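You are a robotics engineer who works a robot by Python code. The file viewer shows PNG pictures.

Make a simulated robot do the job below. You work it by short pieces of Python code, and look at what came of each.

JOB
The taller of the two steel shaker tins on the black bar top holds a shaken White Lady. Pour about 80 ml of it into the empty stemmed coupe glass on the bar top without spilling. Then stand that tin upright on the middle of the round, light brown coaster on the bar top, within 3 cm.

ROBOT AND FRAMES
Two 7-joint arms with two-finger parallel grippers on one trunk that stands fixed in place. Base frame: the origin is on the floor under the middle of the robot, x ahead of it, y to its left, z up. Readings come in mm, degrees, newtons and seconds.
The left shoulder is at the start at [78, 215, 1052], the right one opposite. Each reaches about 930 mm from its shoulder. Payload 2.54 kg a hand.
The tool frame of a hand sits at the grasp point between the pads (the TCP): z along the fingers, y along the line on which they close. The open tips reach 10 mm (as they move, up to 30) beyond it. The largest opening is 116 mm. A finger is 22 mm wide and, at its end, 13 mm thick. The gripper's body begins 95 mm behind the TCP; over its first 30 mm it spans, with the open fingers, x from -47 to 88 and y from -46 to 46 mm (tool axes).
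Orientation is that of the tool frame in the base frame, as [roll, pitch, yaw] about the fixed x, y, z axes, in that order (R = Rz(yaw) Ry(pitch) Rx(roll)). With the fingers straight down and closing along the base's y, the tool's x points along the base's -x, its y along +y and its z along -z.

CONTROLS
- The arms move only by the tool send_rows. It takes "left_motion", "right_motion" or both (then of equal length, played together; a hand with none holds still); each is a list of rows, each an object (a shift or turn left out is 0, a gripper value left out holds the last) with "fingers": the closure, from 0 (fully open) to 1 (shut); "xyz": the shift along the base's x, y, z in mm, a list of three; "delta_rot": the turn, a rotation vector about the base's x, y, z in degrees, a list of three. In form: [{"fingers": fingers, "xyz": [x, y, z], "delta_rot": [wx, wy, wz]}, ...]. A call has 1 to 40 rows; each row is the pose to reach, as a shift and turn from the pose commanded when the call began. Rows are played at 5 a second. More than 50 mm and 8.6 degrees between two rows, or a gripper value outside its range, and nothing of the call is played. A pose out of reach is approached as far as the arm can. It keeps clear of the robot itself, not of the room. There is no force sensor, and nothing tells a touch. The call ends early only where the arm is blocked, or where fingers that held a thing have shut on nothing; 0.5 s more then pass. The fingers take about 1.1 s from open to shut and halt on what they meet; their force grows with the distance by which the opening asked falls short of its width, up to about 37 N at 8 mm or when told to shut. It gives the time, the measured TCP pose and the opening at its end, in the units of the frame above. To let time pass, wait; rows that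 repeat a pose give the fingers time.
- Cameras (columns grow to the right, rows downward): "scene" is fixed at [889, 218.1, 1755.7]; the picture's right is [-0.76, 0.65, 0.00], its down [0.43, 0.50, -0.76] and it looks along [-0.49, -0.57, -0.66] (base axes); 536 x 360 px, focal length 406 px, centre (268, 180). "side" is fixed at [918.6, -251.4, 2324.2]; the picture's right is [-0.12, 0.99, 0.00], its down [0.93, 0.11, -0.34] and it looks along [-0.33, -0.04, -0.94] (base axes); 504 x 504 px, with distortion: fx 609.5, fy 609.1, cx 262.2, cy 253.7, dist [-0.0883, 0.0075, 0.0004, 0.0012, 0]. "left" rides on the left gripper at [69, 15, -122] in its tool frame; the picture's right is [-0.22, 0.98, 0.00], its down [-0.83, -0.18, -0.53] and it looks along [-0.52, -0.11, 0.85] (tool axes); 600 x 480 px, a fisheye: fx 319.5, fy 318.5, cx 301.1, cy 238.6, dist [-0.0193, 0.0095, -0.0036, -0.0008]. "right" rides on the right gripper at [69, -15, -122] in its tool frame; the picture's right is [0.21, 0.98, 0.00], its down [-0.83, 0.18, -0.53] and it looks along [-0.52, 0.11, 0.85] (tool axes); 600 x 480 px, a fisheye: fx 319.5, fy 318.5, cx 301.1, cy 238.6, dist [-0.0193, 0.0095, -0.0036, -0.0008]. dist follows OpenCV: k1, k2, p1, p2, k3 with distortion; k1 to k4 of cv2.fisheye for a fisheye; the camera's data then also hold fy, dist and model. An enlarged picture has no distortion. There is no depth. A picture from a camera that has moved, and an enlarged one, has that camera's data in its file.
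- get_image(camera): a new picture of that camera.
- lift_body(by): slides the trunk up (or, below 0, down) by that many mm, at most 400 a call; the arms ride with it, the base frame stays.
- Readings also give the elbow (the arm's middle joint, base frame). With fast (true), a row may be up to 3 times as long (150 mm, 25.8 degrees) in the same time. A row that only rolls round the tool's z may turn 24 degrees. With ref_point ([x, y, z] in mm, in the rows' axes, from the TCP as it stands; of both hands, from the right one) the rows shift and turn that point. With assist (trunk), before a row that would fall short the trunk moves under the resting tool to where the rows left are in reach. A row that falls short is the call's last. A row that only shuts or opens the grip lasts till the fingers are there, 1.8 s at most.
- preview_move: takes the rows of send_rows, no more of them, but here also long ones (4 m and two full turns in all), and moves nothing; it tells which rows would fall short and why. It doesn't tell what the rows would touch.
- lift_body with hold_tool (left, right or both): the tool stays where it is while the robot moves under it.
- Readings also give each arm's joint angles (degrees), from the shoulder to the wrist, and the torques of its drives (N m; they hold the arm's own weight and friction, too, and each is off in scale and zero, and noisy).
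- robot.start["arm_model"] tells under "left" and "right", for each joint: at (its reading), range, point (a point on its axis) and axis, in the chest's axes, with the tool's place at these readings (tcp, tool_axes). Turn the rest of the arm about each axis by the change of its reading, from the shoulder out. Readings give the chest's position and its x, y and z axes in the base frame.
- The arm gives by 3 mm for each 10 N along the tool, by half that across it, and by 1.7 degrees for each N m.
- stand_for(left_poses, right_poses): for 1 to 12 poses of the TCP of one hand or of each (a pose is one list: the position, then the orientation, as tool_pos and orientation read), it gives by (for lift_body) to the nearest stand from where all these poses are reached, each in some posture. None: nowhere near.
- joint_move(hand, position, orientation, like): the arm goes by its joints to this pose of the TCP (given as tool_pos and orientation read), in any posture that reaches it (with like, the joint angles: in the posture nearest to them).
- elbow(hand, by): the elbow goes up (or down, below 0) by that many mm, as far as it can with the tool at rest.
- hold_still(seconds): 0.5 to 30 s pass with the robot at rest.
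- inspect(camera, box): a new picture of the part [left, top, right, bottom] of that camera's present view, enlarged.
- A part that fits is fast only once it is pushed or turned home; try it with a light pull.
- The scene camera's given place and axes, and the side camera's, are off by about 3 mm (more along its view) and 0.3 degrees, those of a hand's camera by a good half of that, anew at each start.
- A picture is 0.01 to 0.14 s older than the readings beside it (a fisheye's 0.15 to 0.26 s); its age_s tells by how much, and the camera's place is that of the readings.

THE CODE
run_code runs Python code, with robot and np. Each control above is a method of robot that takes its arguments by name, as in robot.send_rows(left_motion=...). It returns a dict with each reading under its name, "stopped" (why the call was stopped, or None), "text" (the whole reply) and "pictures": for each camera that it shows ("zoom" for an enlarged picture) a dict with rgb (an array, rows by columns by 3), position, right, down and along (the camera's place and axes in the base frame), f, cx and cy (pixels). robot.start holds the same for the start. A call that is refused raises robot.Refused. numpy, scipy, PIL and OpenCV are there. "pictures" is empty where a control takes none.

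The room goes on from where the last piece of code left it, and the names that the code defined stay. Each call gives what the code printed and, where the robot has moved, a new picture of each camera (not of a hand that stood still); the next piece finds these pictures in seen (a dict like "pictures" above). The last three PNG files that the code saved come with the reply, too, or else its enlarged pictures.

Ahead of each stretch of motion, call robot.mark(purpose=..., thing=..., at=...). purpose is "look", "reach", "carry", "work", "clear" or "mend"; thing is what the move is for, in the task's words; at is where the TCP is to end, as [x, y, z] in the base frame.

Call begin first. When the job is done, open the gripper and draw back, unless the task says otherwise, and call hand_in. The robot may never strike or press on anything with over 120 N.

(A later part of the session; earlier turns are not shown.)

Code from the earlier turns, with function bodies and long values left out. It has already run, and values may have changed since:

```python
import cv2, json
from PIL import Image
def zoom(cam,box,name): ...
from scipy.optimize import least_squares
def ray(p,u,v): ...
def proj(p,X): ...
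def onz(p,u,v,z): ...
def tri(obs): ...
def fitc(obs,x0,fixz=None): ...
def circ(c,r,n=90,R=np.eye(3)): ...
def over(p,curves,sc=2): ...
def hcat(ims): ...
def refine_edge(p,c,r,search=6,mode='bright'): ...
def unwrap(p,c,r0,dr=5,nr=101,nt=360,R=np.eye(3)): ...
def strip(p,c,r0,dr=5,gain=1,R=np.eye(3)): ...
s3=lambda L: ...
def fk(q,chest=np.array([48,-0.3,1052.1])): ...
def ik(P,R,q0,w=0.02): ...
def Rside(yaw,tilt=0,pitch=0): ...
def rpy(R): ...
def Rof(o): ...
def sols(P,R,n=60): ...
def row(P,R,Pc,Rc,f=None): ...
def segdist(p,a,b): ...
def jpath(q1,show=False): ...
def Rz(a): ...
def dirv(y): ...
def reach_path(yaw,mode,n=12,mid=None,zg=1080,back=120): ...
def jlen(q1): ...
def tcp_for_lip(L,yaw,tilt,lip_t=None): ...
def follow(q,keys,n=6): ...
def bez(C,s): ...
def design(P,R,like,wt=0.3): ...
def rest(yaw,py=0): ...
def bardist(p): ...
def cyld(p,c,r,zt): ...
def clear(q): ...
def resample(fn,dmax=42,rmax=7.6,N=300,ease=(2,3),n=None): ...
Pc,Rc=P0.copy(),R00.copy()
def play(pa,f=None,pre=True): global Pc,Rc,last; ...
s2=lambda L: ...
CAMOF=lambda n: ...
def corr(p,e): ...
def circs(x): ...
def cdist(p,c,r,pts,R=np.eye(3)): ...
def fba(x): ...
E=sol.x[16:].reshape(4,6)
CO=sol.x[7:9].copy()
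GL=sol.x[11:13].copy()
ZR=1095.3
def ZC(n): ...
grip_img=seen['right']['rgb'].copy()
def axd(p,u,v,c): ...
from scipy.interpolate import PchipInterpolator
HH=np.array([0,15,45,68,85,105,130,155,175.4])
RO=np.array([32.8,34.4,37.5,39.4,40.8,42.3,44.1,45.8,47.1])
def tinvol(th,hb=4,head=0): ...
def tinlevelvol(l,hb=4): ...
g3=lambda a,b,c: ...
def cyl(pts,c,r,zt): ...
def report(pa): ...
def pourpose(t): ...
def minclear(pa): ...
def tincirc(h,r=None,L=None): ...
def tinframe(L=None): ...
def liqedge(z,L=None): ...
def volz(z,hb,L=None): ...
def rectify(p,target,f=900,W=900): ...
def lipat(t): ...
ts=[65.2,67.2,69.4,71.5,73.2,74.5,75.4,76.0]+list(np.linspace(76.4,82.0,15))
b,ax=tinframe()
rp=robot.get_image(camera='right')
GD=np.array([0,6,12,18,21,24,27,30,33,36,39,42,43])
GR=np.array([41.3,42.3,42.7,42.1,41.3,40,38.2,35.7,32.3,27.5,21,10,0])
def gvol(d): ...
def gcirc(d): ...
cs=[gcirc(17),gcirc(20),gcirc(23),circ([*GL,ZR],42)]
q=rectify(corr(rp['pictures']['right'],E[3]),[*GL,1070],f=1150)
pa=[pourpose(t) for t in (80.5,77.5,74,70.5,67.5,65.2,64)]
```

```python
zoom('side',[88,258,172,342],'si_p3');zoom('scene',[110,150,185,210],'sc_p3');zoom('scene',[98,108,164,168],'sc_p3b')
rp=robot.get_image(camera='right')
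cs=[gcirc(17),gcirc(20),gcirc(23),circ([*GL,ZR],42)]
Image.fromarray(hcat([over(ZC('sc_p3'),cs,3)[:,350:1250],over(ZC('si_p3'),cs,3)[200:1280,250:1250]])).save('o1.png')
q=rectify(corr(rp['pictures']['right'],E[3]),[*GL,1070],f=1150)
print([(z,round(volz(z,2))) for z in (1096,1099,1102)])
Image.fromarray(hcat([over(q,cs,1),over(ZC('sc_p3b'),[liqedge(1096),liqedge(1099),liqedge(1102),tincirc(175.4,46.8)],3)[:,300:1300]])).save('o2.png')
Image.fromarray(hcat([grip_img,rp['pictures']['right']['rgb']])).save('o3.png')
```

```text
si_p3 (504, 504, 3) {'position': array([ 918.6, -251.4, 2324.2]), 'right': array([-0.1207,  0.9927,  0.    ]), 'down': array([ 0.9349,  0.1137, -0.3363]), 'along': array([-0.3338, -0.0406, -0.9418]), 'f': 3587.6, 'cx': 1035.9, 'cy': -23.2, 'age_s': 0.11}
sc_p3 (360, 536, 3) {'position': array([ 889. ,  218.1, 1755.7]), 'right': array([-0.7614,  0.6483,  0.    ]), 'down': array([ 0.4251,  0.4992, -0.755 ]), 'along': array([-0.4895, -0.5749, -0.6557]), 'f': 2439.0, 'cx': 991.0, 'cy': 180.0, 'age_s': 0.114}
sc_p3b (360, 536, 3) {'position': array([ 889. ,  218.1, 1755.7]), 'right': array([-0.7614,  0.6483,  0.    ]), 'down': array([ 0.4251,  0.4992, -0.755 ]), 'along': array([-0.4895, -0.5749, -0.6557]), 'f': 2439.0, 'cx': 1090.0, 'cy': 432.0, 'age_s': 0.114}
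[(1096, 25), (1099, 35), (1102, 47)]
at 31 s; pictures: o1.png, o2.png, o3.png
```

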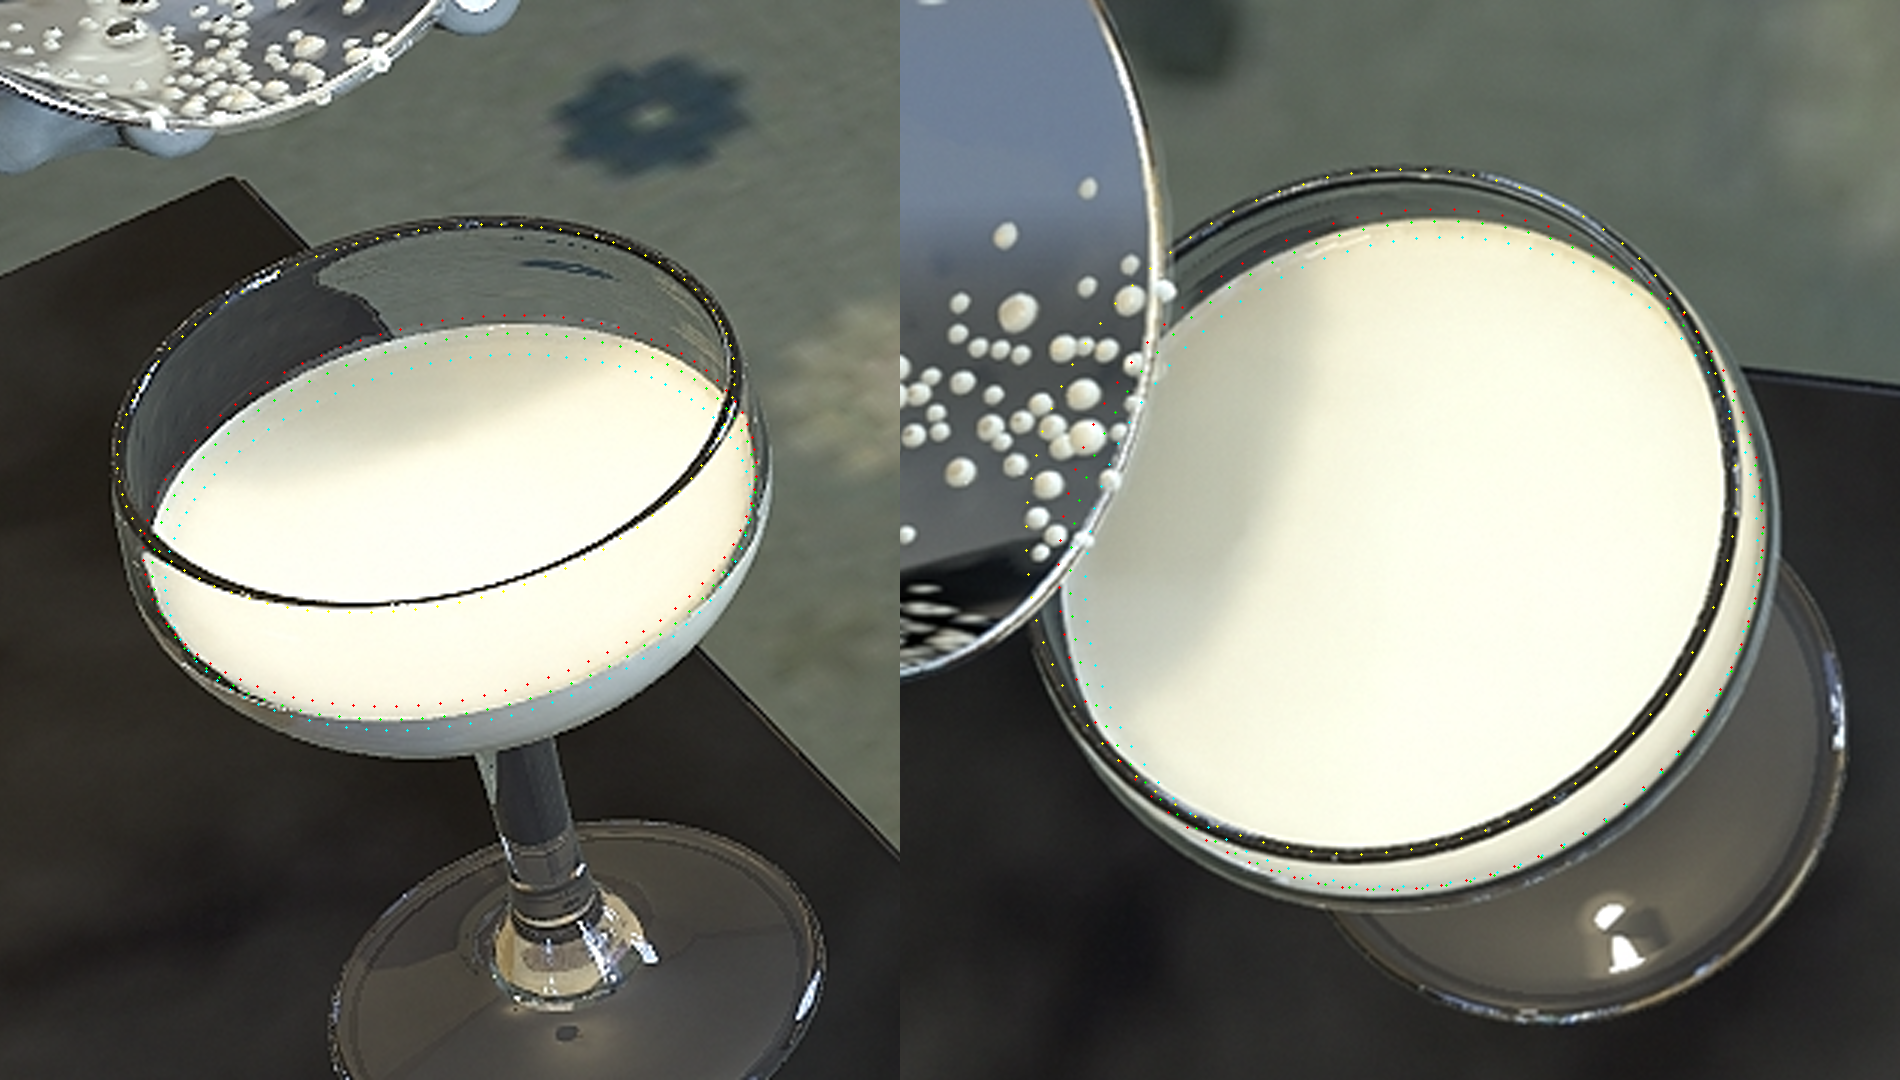

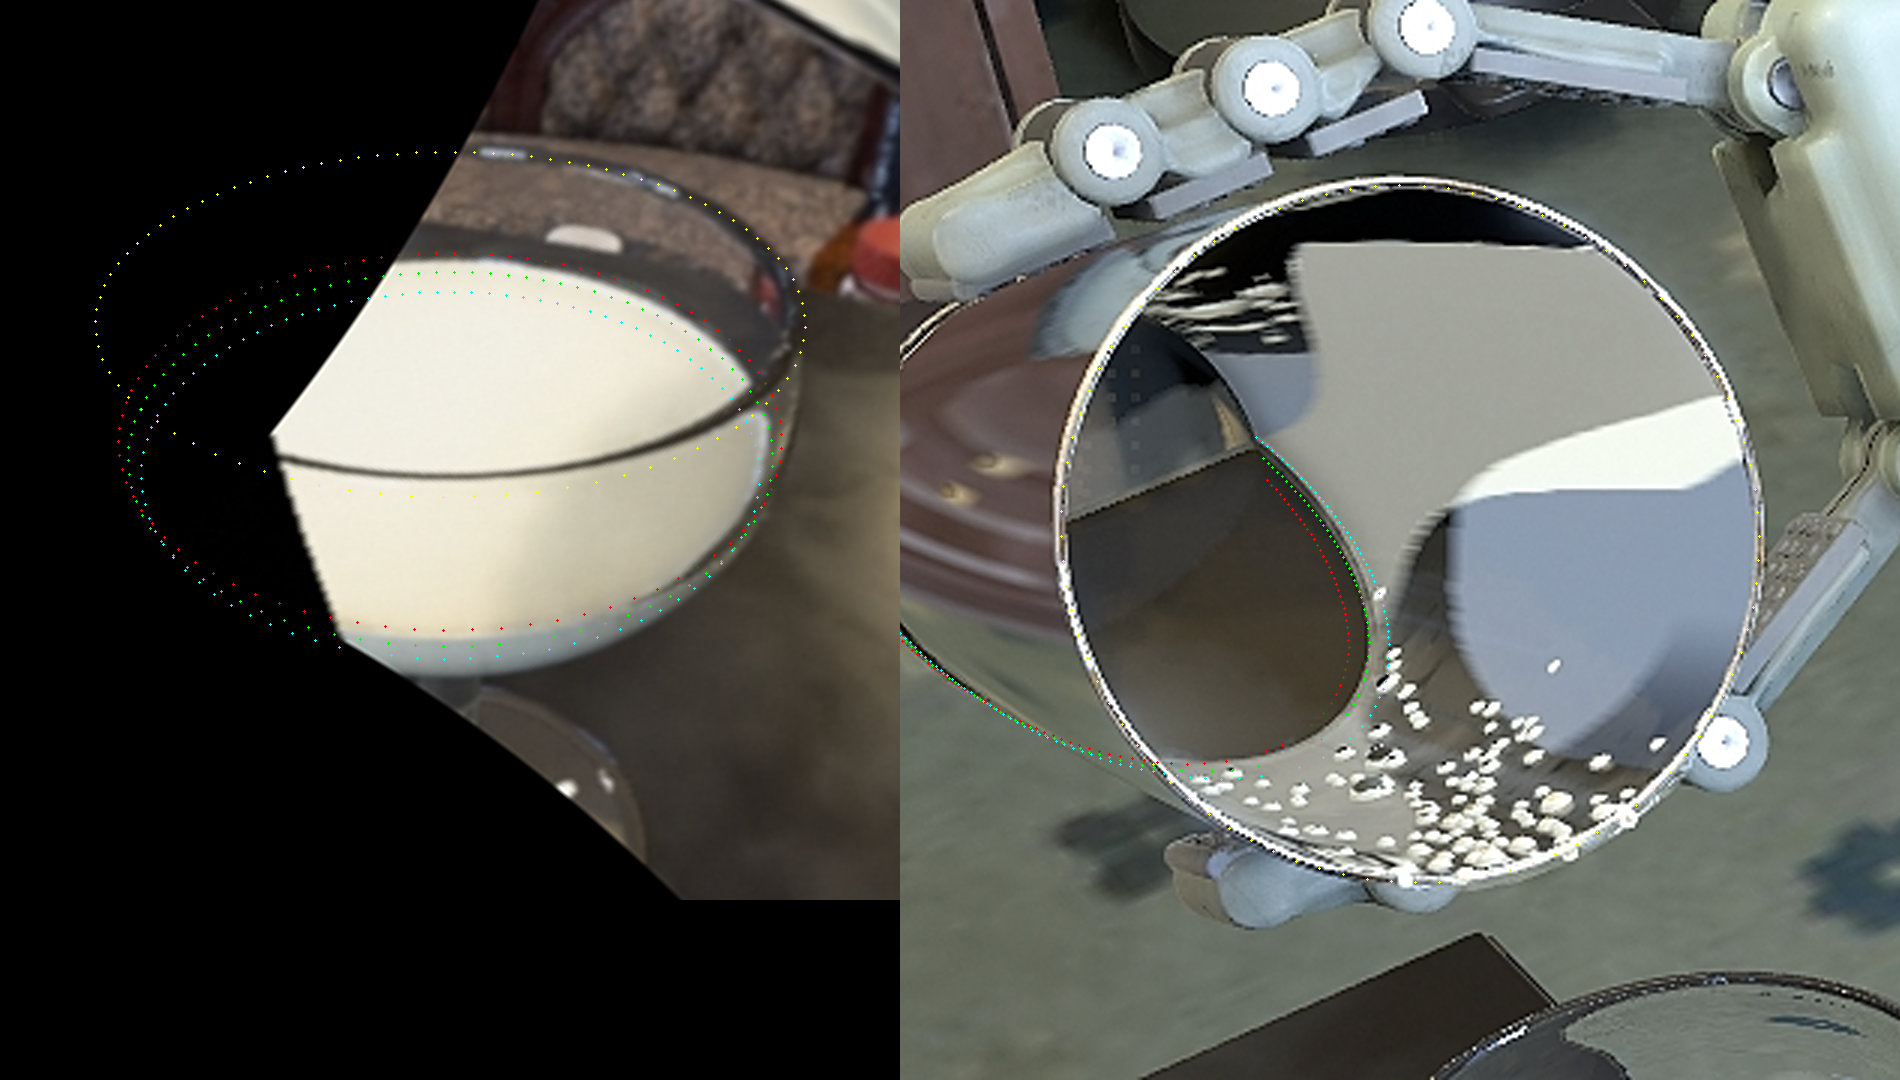

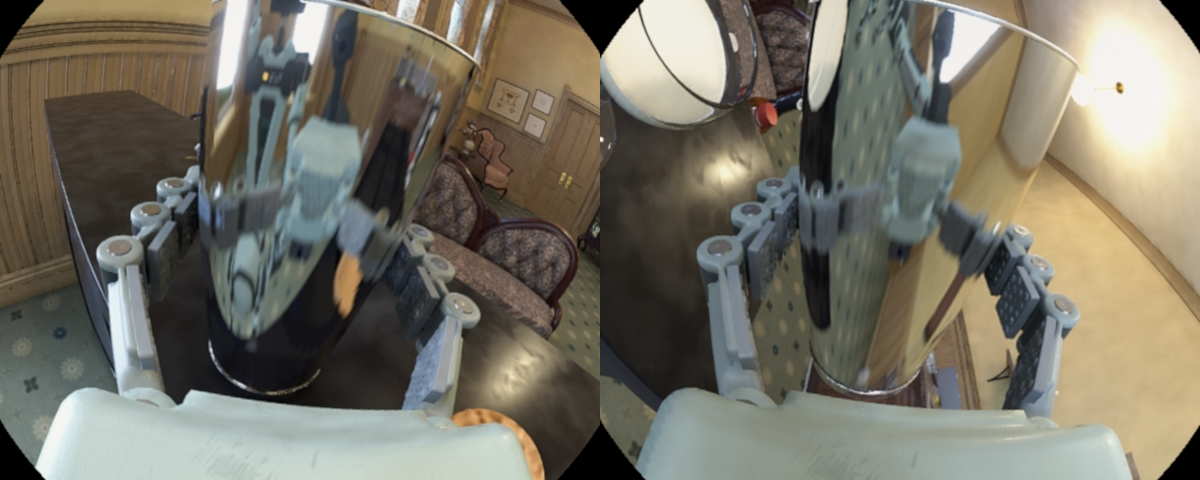

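```python
YP=30
Pp=np.r_[CO+2*dirv(YP),1079.0]
K=np.array([[0,*Pc,0,64],[0.15,618.6,-666,1206,0,48],[0.33,622,-565,1236,5,28],[0.53,640,-420,1236,15,8],[0.75,665,-262,1170,27,0],[0.9,Pp[0],Pp[1]-1,1108,YP,0],[1,*Pp,YP,0]])
sp=PchipInterpolator(K[:,0],K[:,1:])
back=resample(lambda s:(sp(s)[:3],Rside(*sp(s)[3:])),dmax=36,rmax=5.5,ease=(2,7))
mc=minclear(back);print(mc,[p[0].round(0).tolist() for p in back[-7:]])
if min(mc)>20:
    robot.mark(purpose='carry',thing='the taller shaker tin, onto the middle of the coaster',at=[float(x) for x in Pp])
    r=play(back)
    zoom('right',[170,280,370,430],'r_set');zoom('scene',[140,240,270,350],'sc_set');zoom('side',[240,290,345,395],'si_set')
```

```text
(np.float64(40.02659957419164), np.float64(23.352408170262684)) [[667.0, -254.0, 1161.0], [670.0, -238.0, 1141.0], [671.0, -228.0, 1122.0], [672.0, -224.0, 1105.0], [672.0, -224.0, 1092.0], [672.0, -223.0, 1083.0], [672.0, -223.0, 1079.0]]
24 rows; stopped: None {'time_s': 35.9, 'right_tool_pos': [673.4, -224.7, 1080.7], 'right_orientation': [43.1, -89.8, 166.7], 'right_gripper_width': 84.0, 'right_joint angles': [37.3, 8.2, 16.0, 113.5, -129.8, 73.2, -23.9], 'right_joint torques': [20.46, 3.37, -0.07, 3.92, 0.28, -1.18, 0.02], 'right_elbow': [303.6, -273.1, 790.3], "right joints allow a turn about the tool's z of": [140.0, -240.0], 'chest position': [48.2, -1.1, 1053.1]}
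err [ 1.3 -1.4  1.7] [-0.05 -0.19 -0.2 ]
r_set (600, 600, 3) {'position': array([ 559.7, -271. , 1148.3]), 'right': array([ 0.4848, -0.8471,  0.218 ]), 'down': array([-0.3697, -0.4244, -0.8266]), 'along': array([ 0.7927,  0.3201, -0.5189]), 'f': 788.1, 'cx': 400.5, 'cy': -45.2, 'age_s': 0.233}
sc_set (360, 536, 3) {'position': array([ 889. ,  218.1, 1755.7]), 'right': array([-0.7614,  0.6483,  0.    ]), 'down': array([ 0.4251,  0.4992, -0.755 ]), 'along': array([-0.4895, -0.5749, -0.6557]), 'f': 1330.4, 'cx': 474.2, 'cy': -196.4, 'age_s': 0.127}
si_set (504, 504, 3) {'position': array([ 918.6, -251.4, 2324.2]), 'right': array([-0.1207,  0.9927,  0.    ]), 'down': array([ 0.9349,  0.1137, -0.3363]), 'along': array([-0.3338, -0.0406, -0.9418]), 'f': 2901.7, 'cx': 106.9, 'cy': -173.1, 'age_s': 0.124}
at 36 s; pictures: scene, right, side, r_set.png, sc_set.png, si_set.png
```

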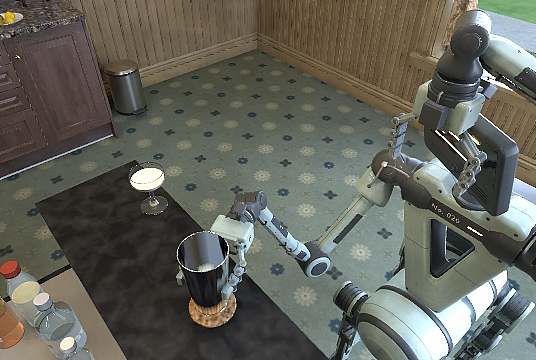

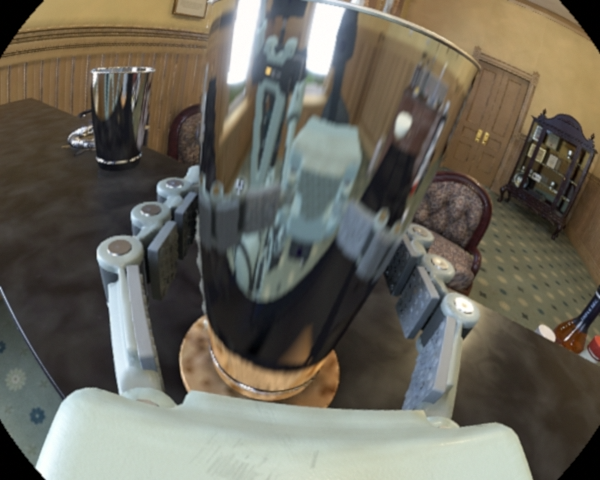

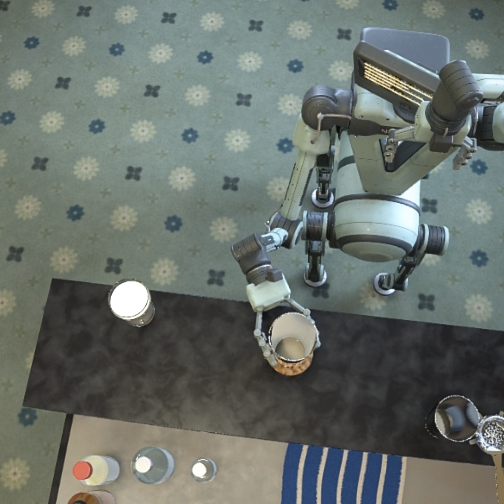

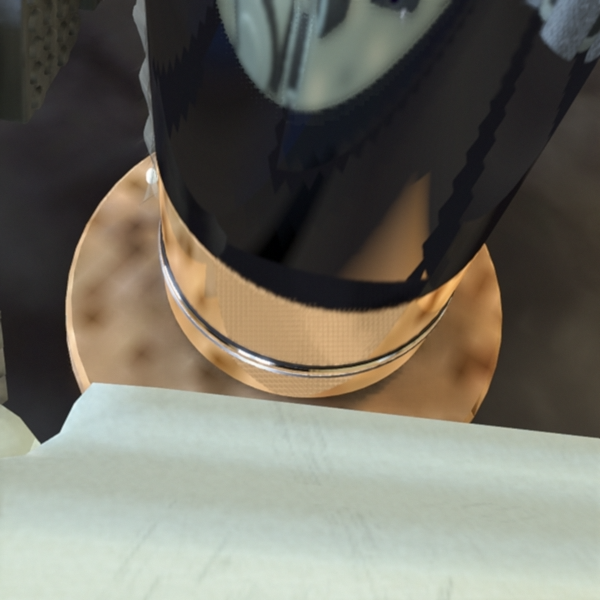

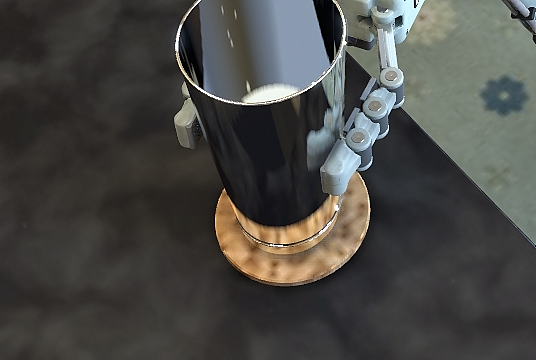

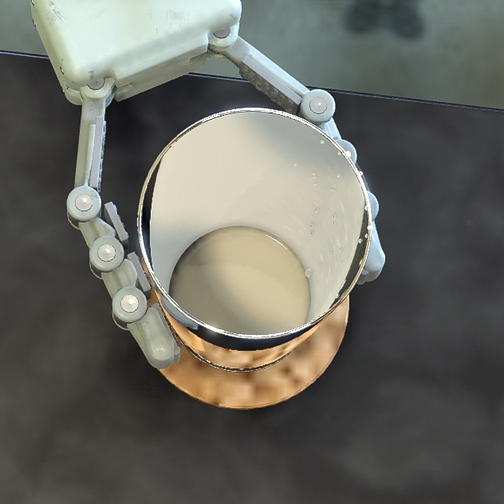

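```python
p=ZC('r_set')
pts=[(150,155),(110,193),(82,240),(68,300),(72,350),(86,388),(487,248),(500,290),(501,335),(492,385),(475,418)]
def f(x): return cdist(p,x[:3],50.,pts)
s=least_squares(f,[*CO,986]);print('coaster top',s.x.round(1),np.std(s.fun).round(2))
pts=[(161,245),(175,292),(210,338),(260,365),(320,374),(380,363),(420,338),(447,305)]
s=least_squares(lambda x:cdist(p,x[:3],33.9,pts),[*CO,997]);print('band',s.x.round(1),np.std(s.fun).round(2))
pts=[(180,332),(215,370),(260,391),(320,397),(370,387),(405,366)]
s=least_squares(lambda x:cdist(p,x[:3],33.0,pts),[*CO,987]);print('base',s.x.round(1),np.std(s.fun).round(2))
print(tinframe())
p=zoom('scene',[172,282,252,342],'sc_set2')
Image.fromarray(cv2.resize(p['rgb'],None,fx=2,fy=2,interpolation=cv2.INTER_CUBIC)).save('sc_set2.png')
```

```text
coaster top [ 670.1 -222.4  984.8] 0.68
band [ 672.9 -222.6  997.7] 0.83
base [ 670.2 -223.6  992.7] 0.81
(array([ 672.3253911 , -225.11036273,  988.19314745]), array([-0.00224472, -0.00608251,  0.99997898]))
sc_set2 (360, 536, 3) {'position': array([ 889. ,  218.1, 1755.7]), 'right': array([-0.7614,  0.6483,  0.    ]), 'down': array([ 0.4251,  0.4992, -0.755 ]), 'along': array([-0.4895, -0.5749, -0.6557]), 'f': 2439.0, 'cx': 604.0, 'cy': -612.0, 'age_s': 0.127}
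at 36 s; pictures: sc_set2.png
```

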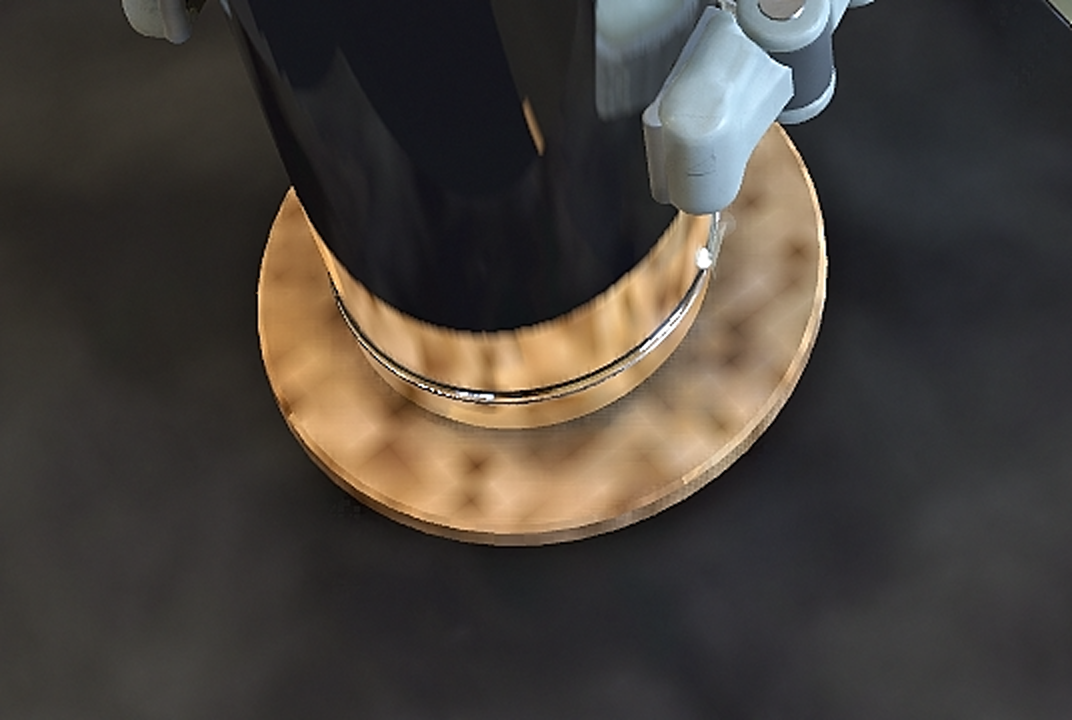

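```python
Pd=Pc+np.array([0,0,-2.0]);R=Rside(YP)
Pend=np.r_[Pd[:2]-150*dirv(YP),1100]
out=resample(lambda s:(bez([Pd,np.r_[Pd[:2]-90*dirv(YP),Pd[2]],Pend],s),R),dmax=36,ease=(2,2))
robot.mark(purpose='clear',thing='the taller shaker tin on the coaster',at=[float(x) for x in Pend])
r=play([(Pd,R),(Pd,R)]+out,f=[1,0]+[0]*len(out))
zoom('side',[250,305,334,389],'si_end');zoom('right',[190,30,450,290],'r_end');zoom('scene',[90,140,300,350],'sc_end')
```

```text
9 rows; stopped: None {'time_s': 38.7, 'right_tool_pos': [541.7, -297.7, 1098.2], 'right_orientation': [47.8, -89.8, 161.8], 'right_gripper_width': 115.9, 'right_joint angles': [31.3, 16.5, 33.5, 129.6, -113.9, 87.9, -16.5], 'right_joint torques': [17.02, 6.79, 0.37, 2.29, 0.27, -1.57, -0.04], 'right_elbow': [267.0, -324.6, 777.0], "right joints allow a turn about the tool's z of": [200.0, -170.0], 'chest position': [48.2, -1.2, 1052.6]}
err [-0.5  0.6 -1.8] [-0.06 -0.19 -0.4 ]
si_end (504, 504, 3) {'position': array([ 918.6, -251.4, 2324.2]), 'right': array([-0.1207,  0.9927,  0.    ]), 'down': array([ 0.9349,  0.1137, -0.3363]), 'along': array([-0.3338, -0.0406, -0.9418]), 'f': 3627.8, 'cx': 73.7, 'cy': -305.9, 'age_s': 0.139}
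r_end (600, 600, 3) {'position': array([ 428.9, -343.8, 1167. ]), 'right': array([ 0.4837, -0.8481,  0.2161]), 'down': array([-0.3716, -0.4225, -0.8267]), 'along': array([ 0.7924,  0.3196, -0.5195]), 'f': 573.4, 'cx': 249.3, 'cy': 495.3, 'age_s': 0.248}
sc_end (360, 536, 3) {'position': array([ 889. ,  218.1, 1755.7]), 'right': array([-0.7614,  0.6483,  0.    ]), 'down': array([ 0.4251,  0.4992, -0.755 ]), 'along': array([-0.4895, -0.5749, -0.6557]), 'f': 696.9, 'cx': 393.1, 'cy': 68.6, 'age_s': 0.109}
at 39 s; pictures: scene, right, side, si_end.png, r_end.png, sc_end.png
```

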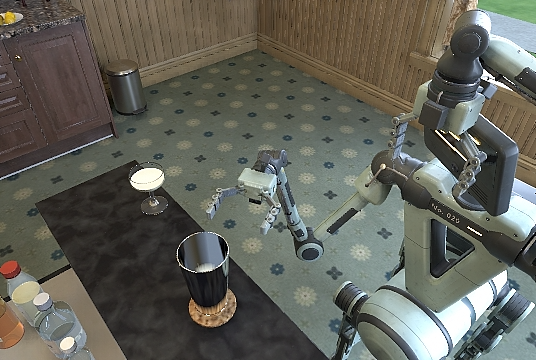

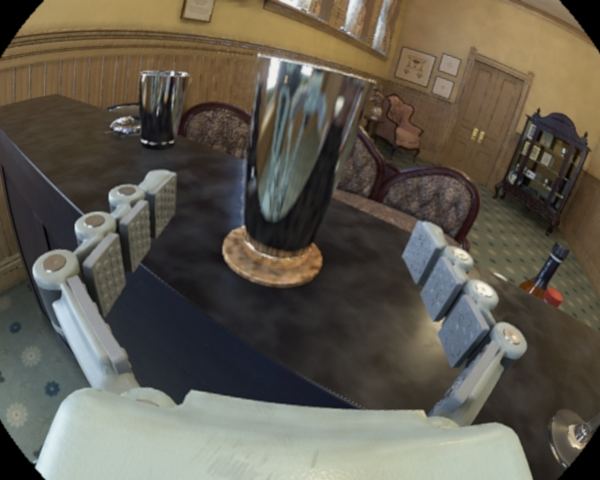

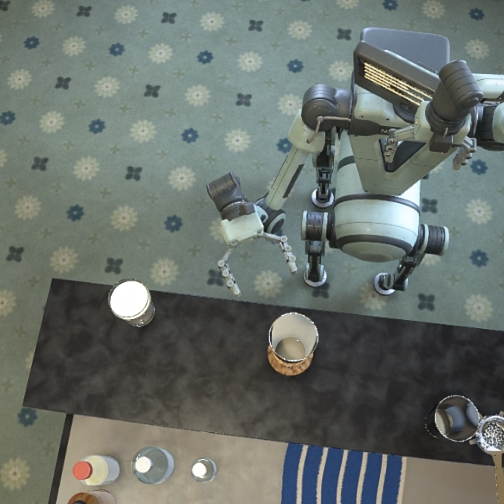

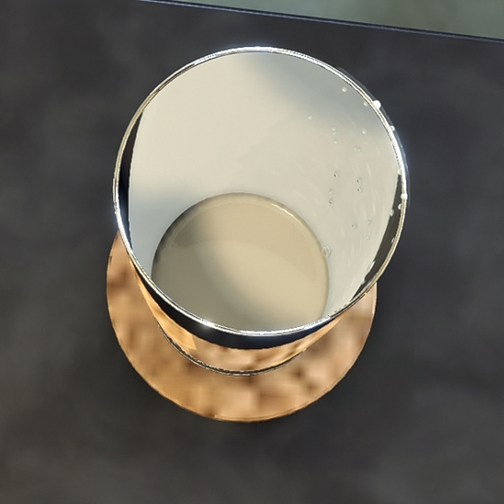

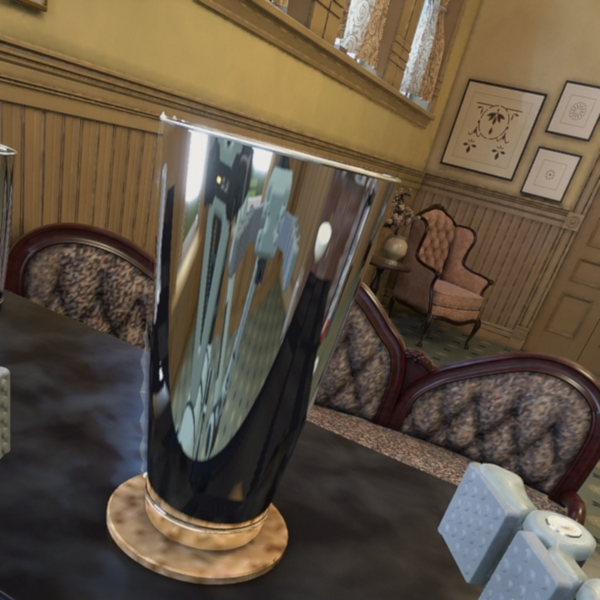

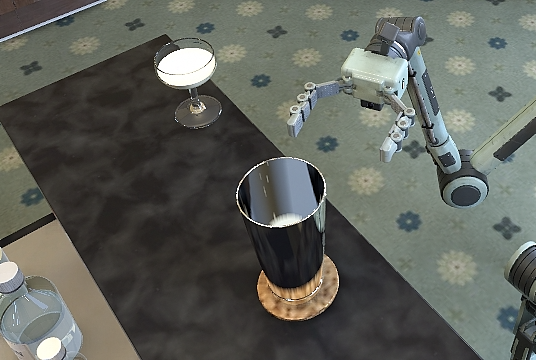

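```python
p=ZC('si_end')
s=least_squares(lambda x:cdist(p,[x[0],x[1],1161],46.8,[(262,49),(115,190),(408,190),(258,334),(160,88),(362,90),(158,292),(365,292)]),CO);T2=s.x
s=least_squares(lambda x:cdist(p,[x[0],x[1],984],50,[(106,285),(378,285),(242,422),(146,381),(338,381)]),CO)
print('tin',T2.round(1),'coaster',s.x.round(1),'offset',np.linalg.norm(T2-s.x).round(1))
lp=[(153,262),(175,218),(205,199),(240,192),(280,203),(312,231),(329,275)]
for h in range(6,20,2): print(h,np.mean([np.linalg.norm(onz(p,u,v,985.6+h)[:2]-T2) for u,v in lp]).round(2),round(np.interp(h,HH,RO)-.9,2),'poured',round(tinlevelvol(33.5,2)-tinlevelvol(h,2)))
zoom('side',[40,255,200,400],'si_bar')
```

```text
tin [ 671.9 -224.8] coaster [ 671.  -224.2] offset 1.1
6 33.75 32.54 poured 100
8 33.47 32.75 poured 93
10 33.18 32.97 poured 86
12 32.9 33.18 poured 79
14 32.63 33.39 poured 73
16 32.35 33.6 poured 65
18 32.08 33.81 poured 58
si_bar (504, 504, 3) {'position': array([ 918.6, -251.4, 2324.2]), 'right': array([-0.1207,  0.9927,  0.    ]), 'down': array([ 0.9349,  0.1137, -0.3363]), 'along': array([-0.3338, -0.0406, -0.9418]), 'f': 1872.3, 'cx': 695.2, 'cy': 21.0, 'age_s': 0.139}
at 39 s; pictures: si_bar.png
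```

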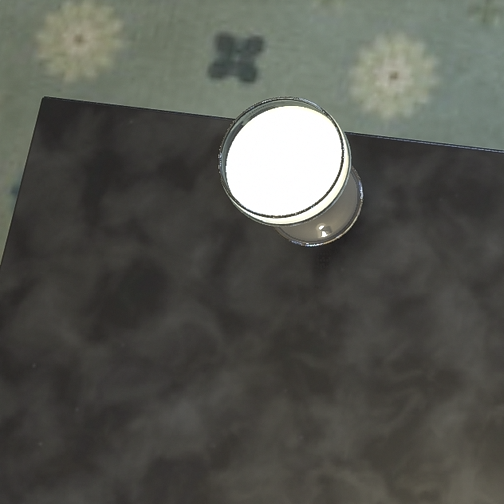

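Request:
hand_in()

```text
Handed in.
```

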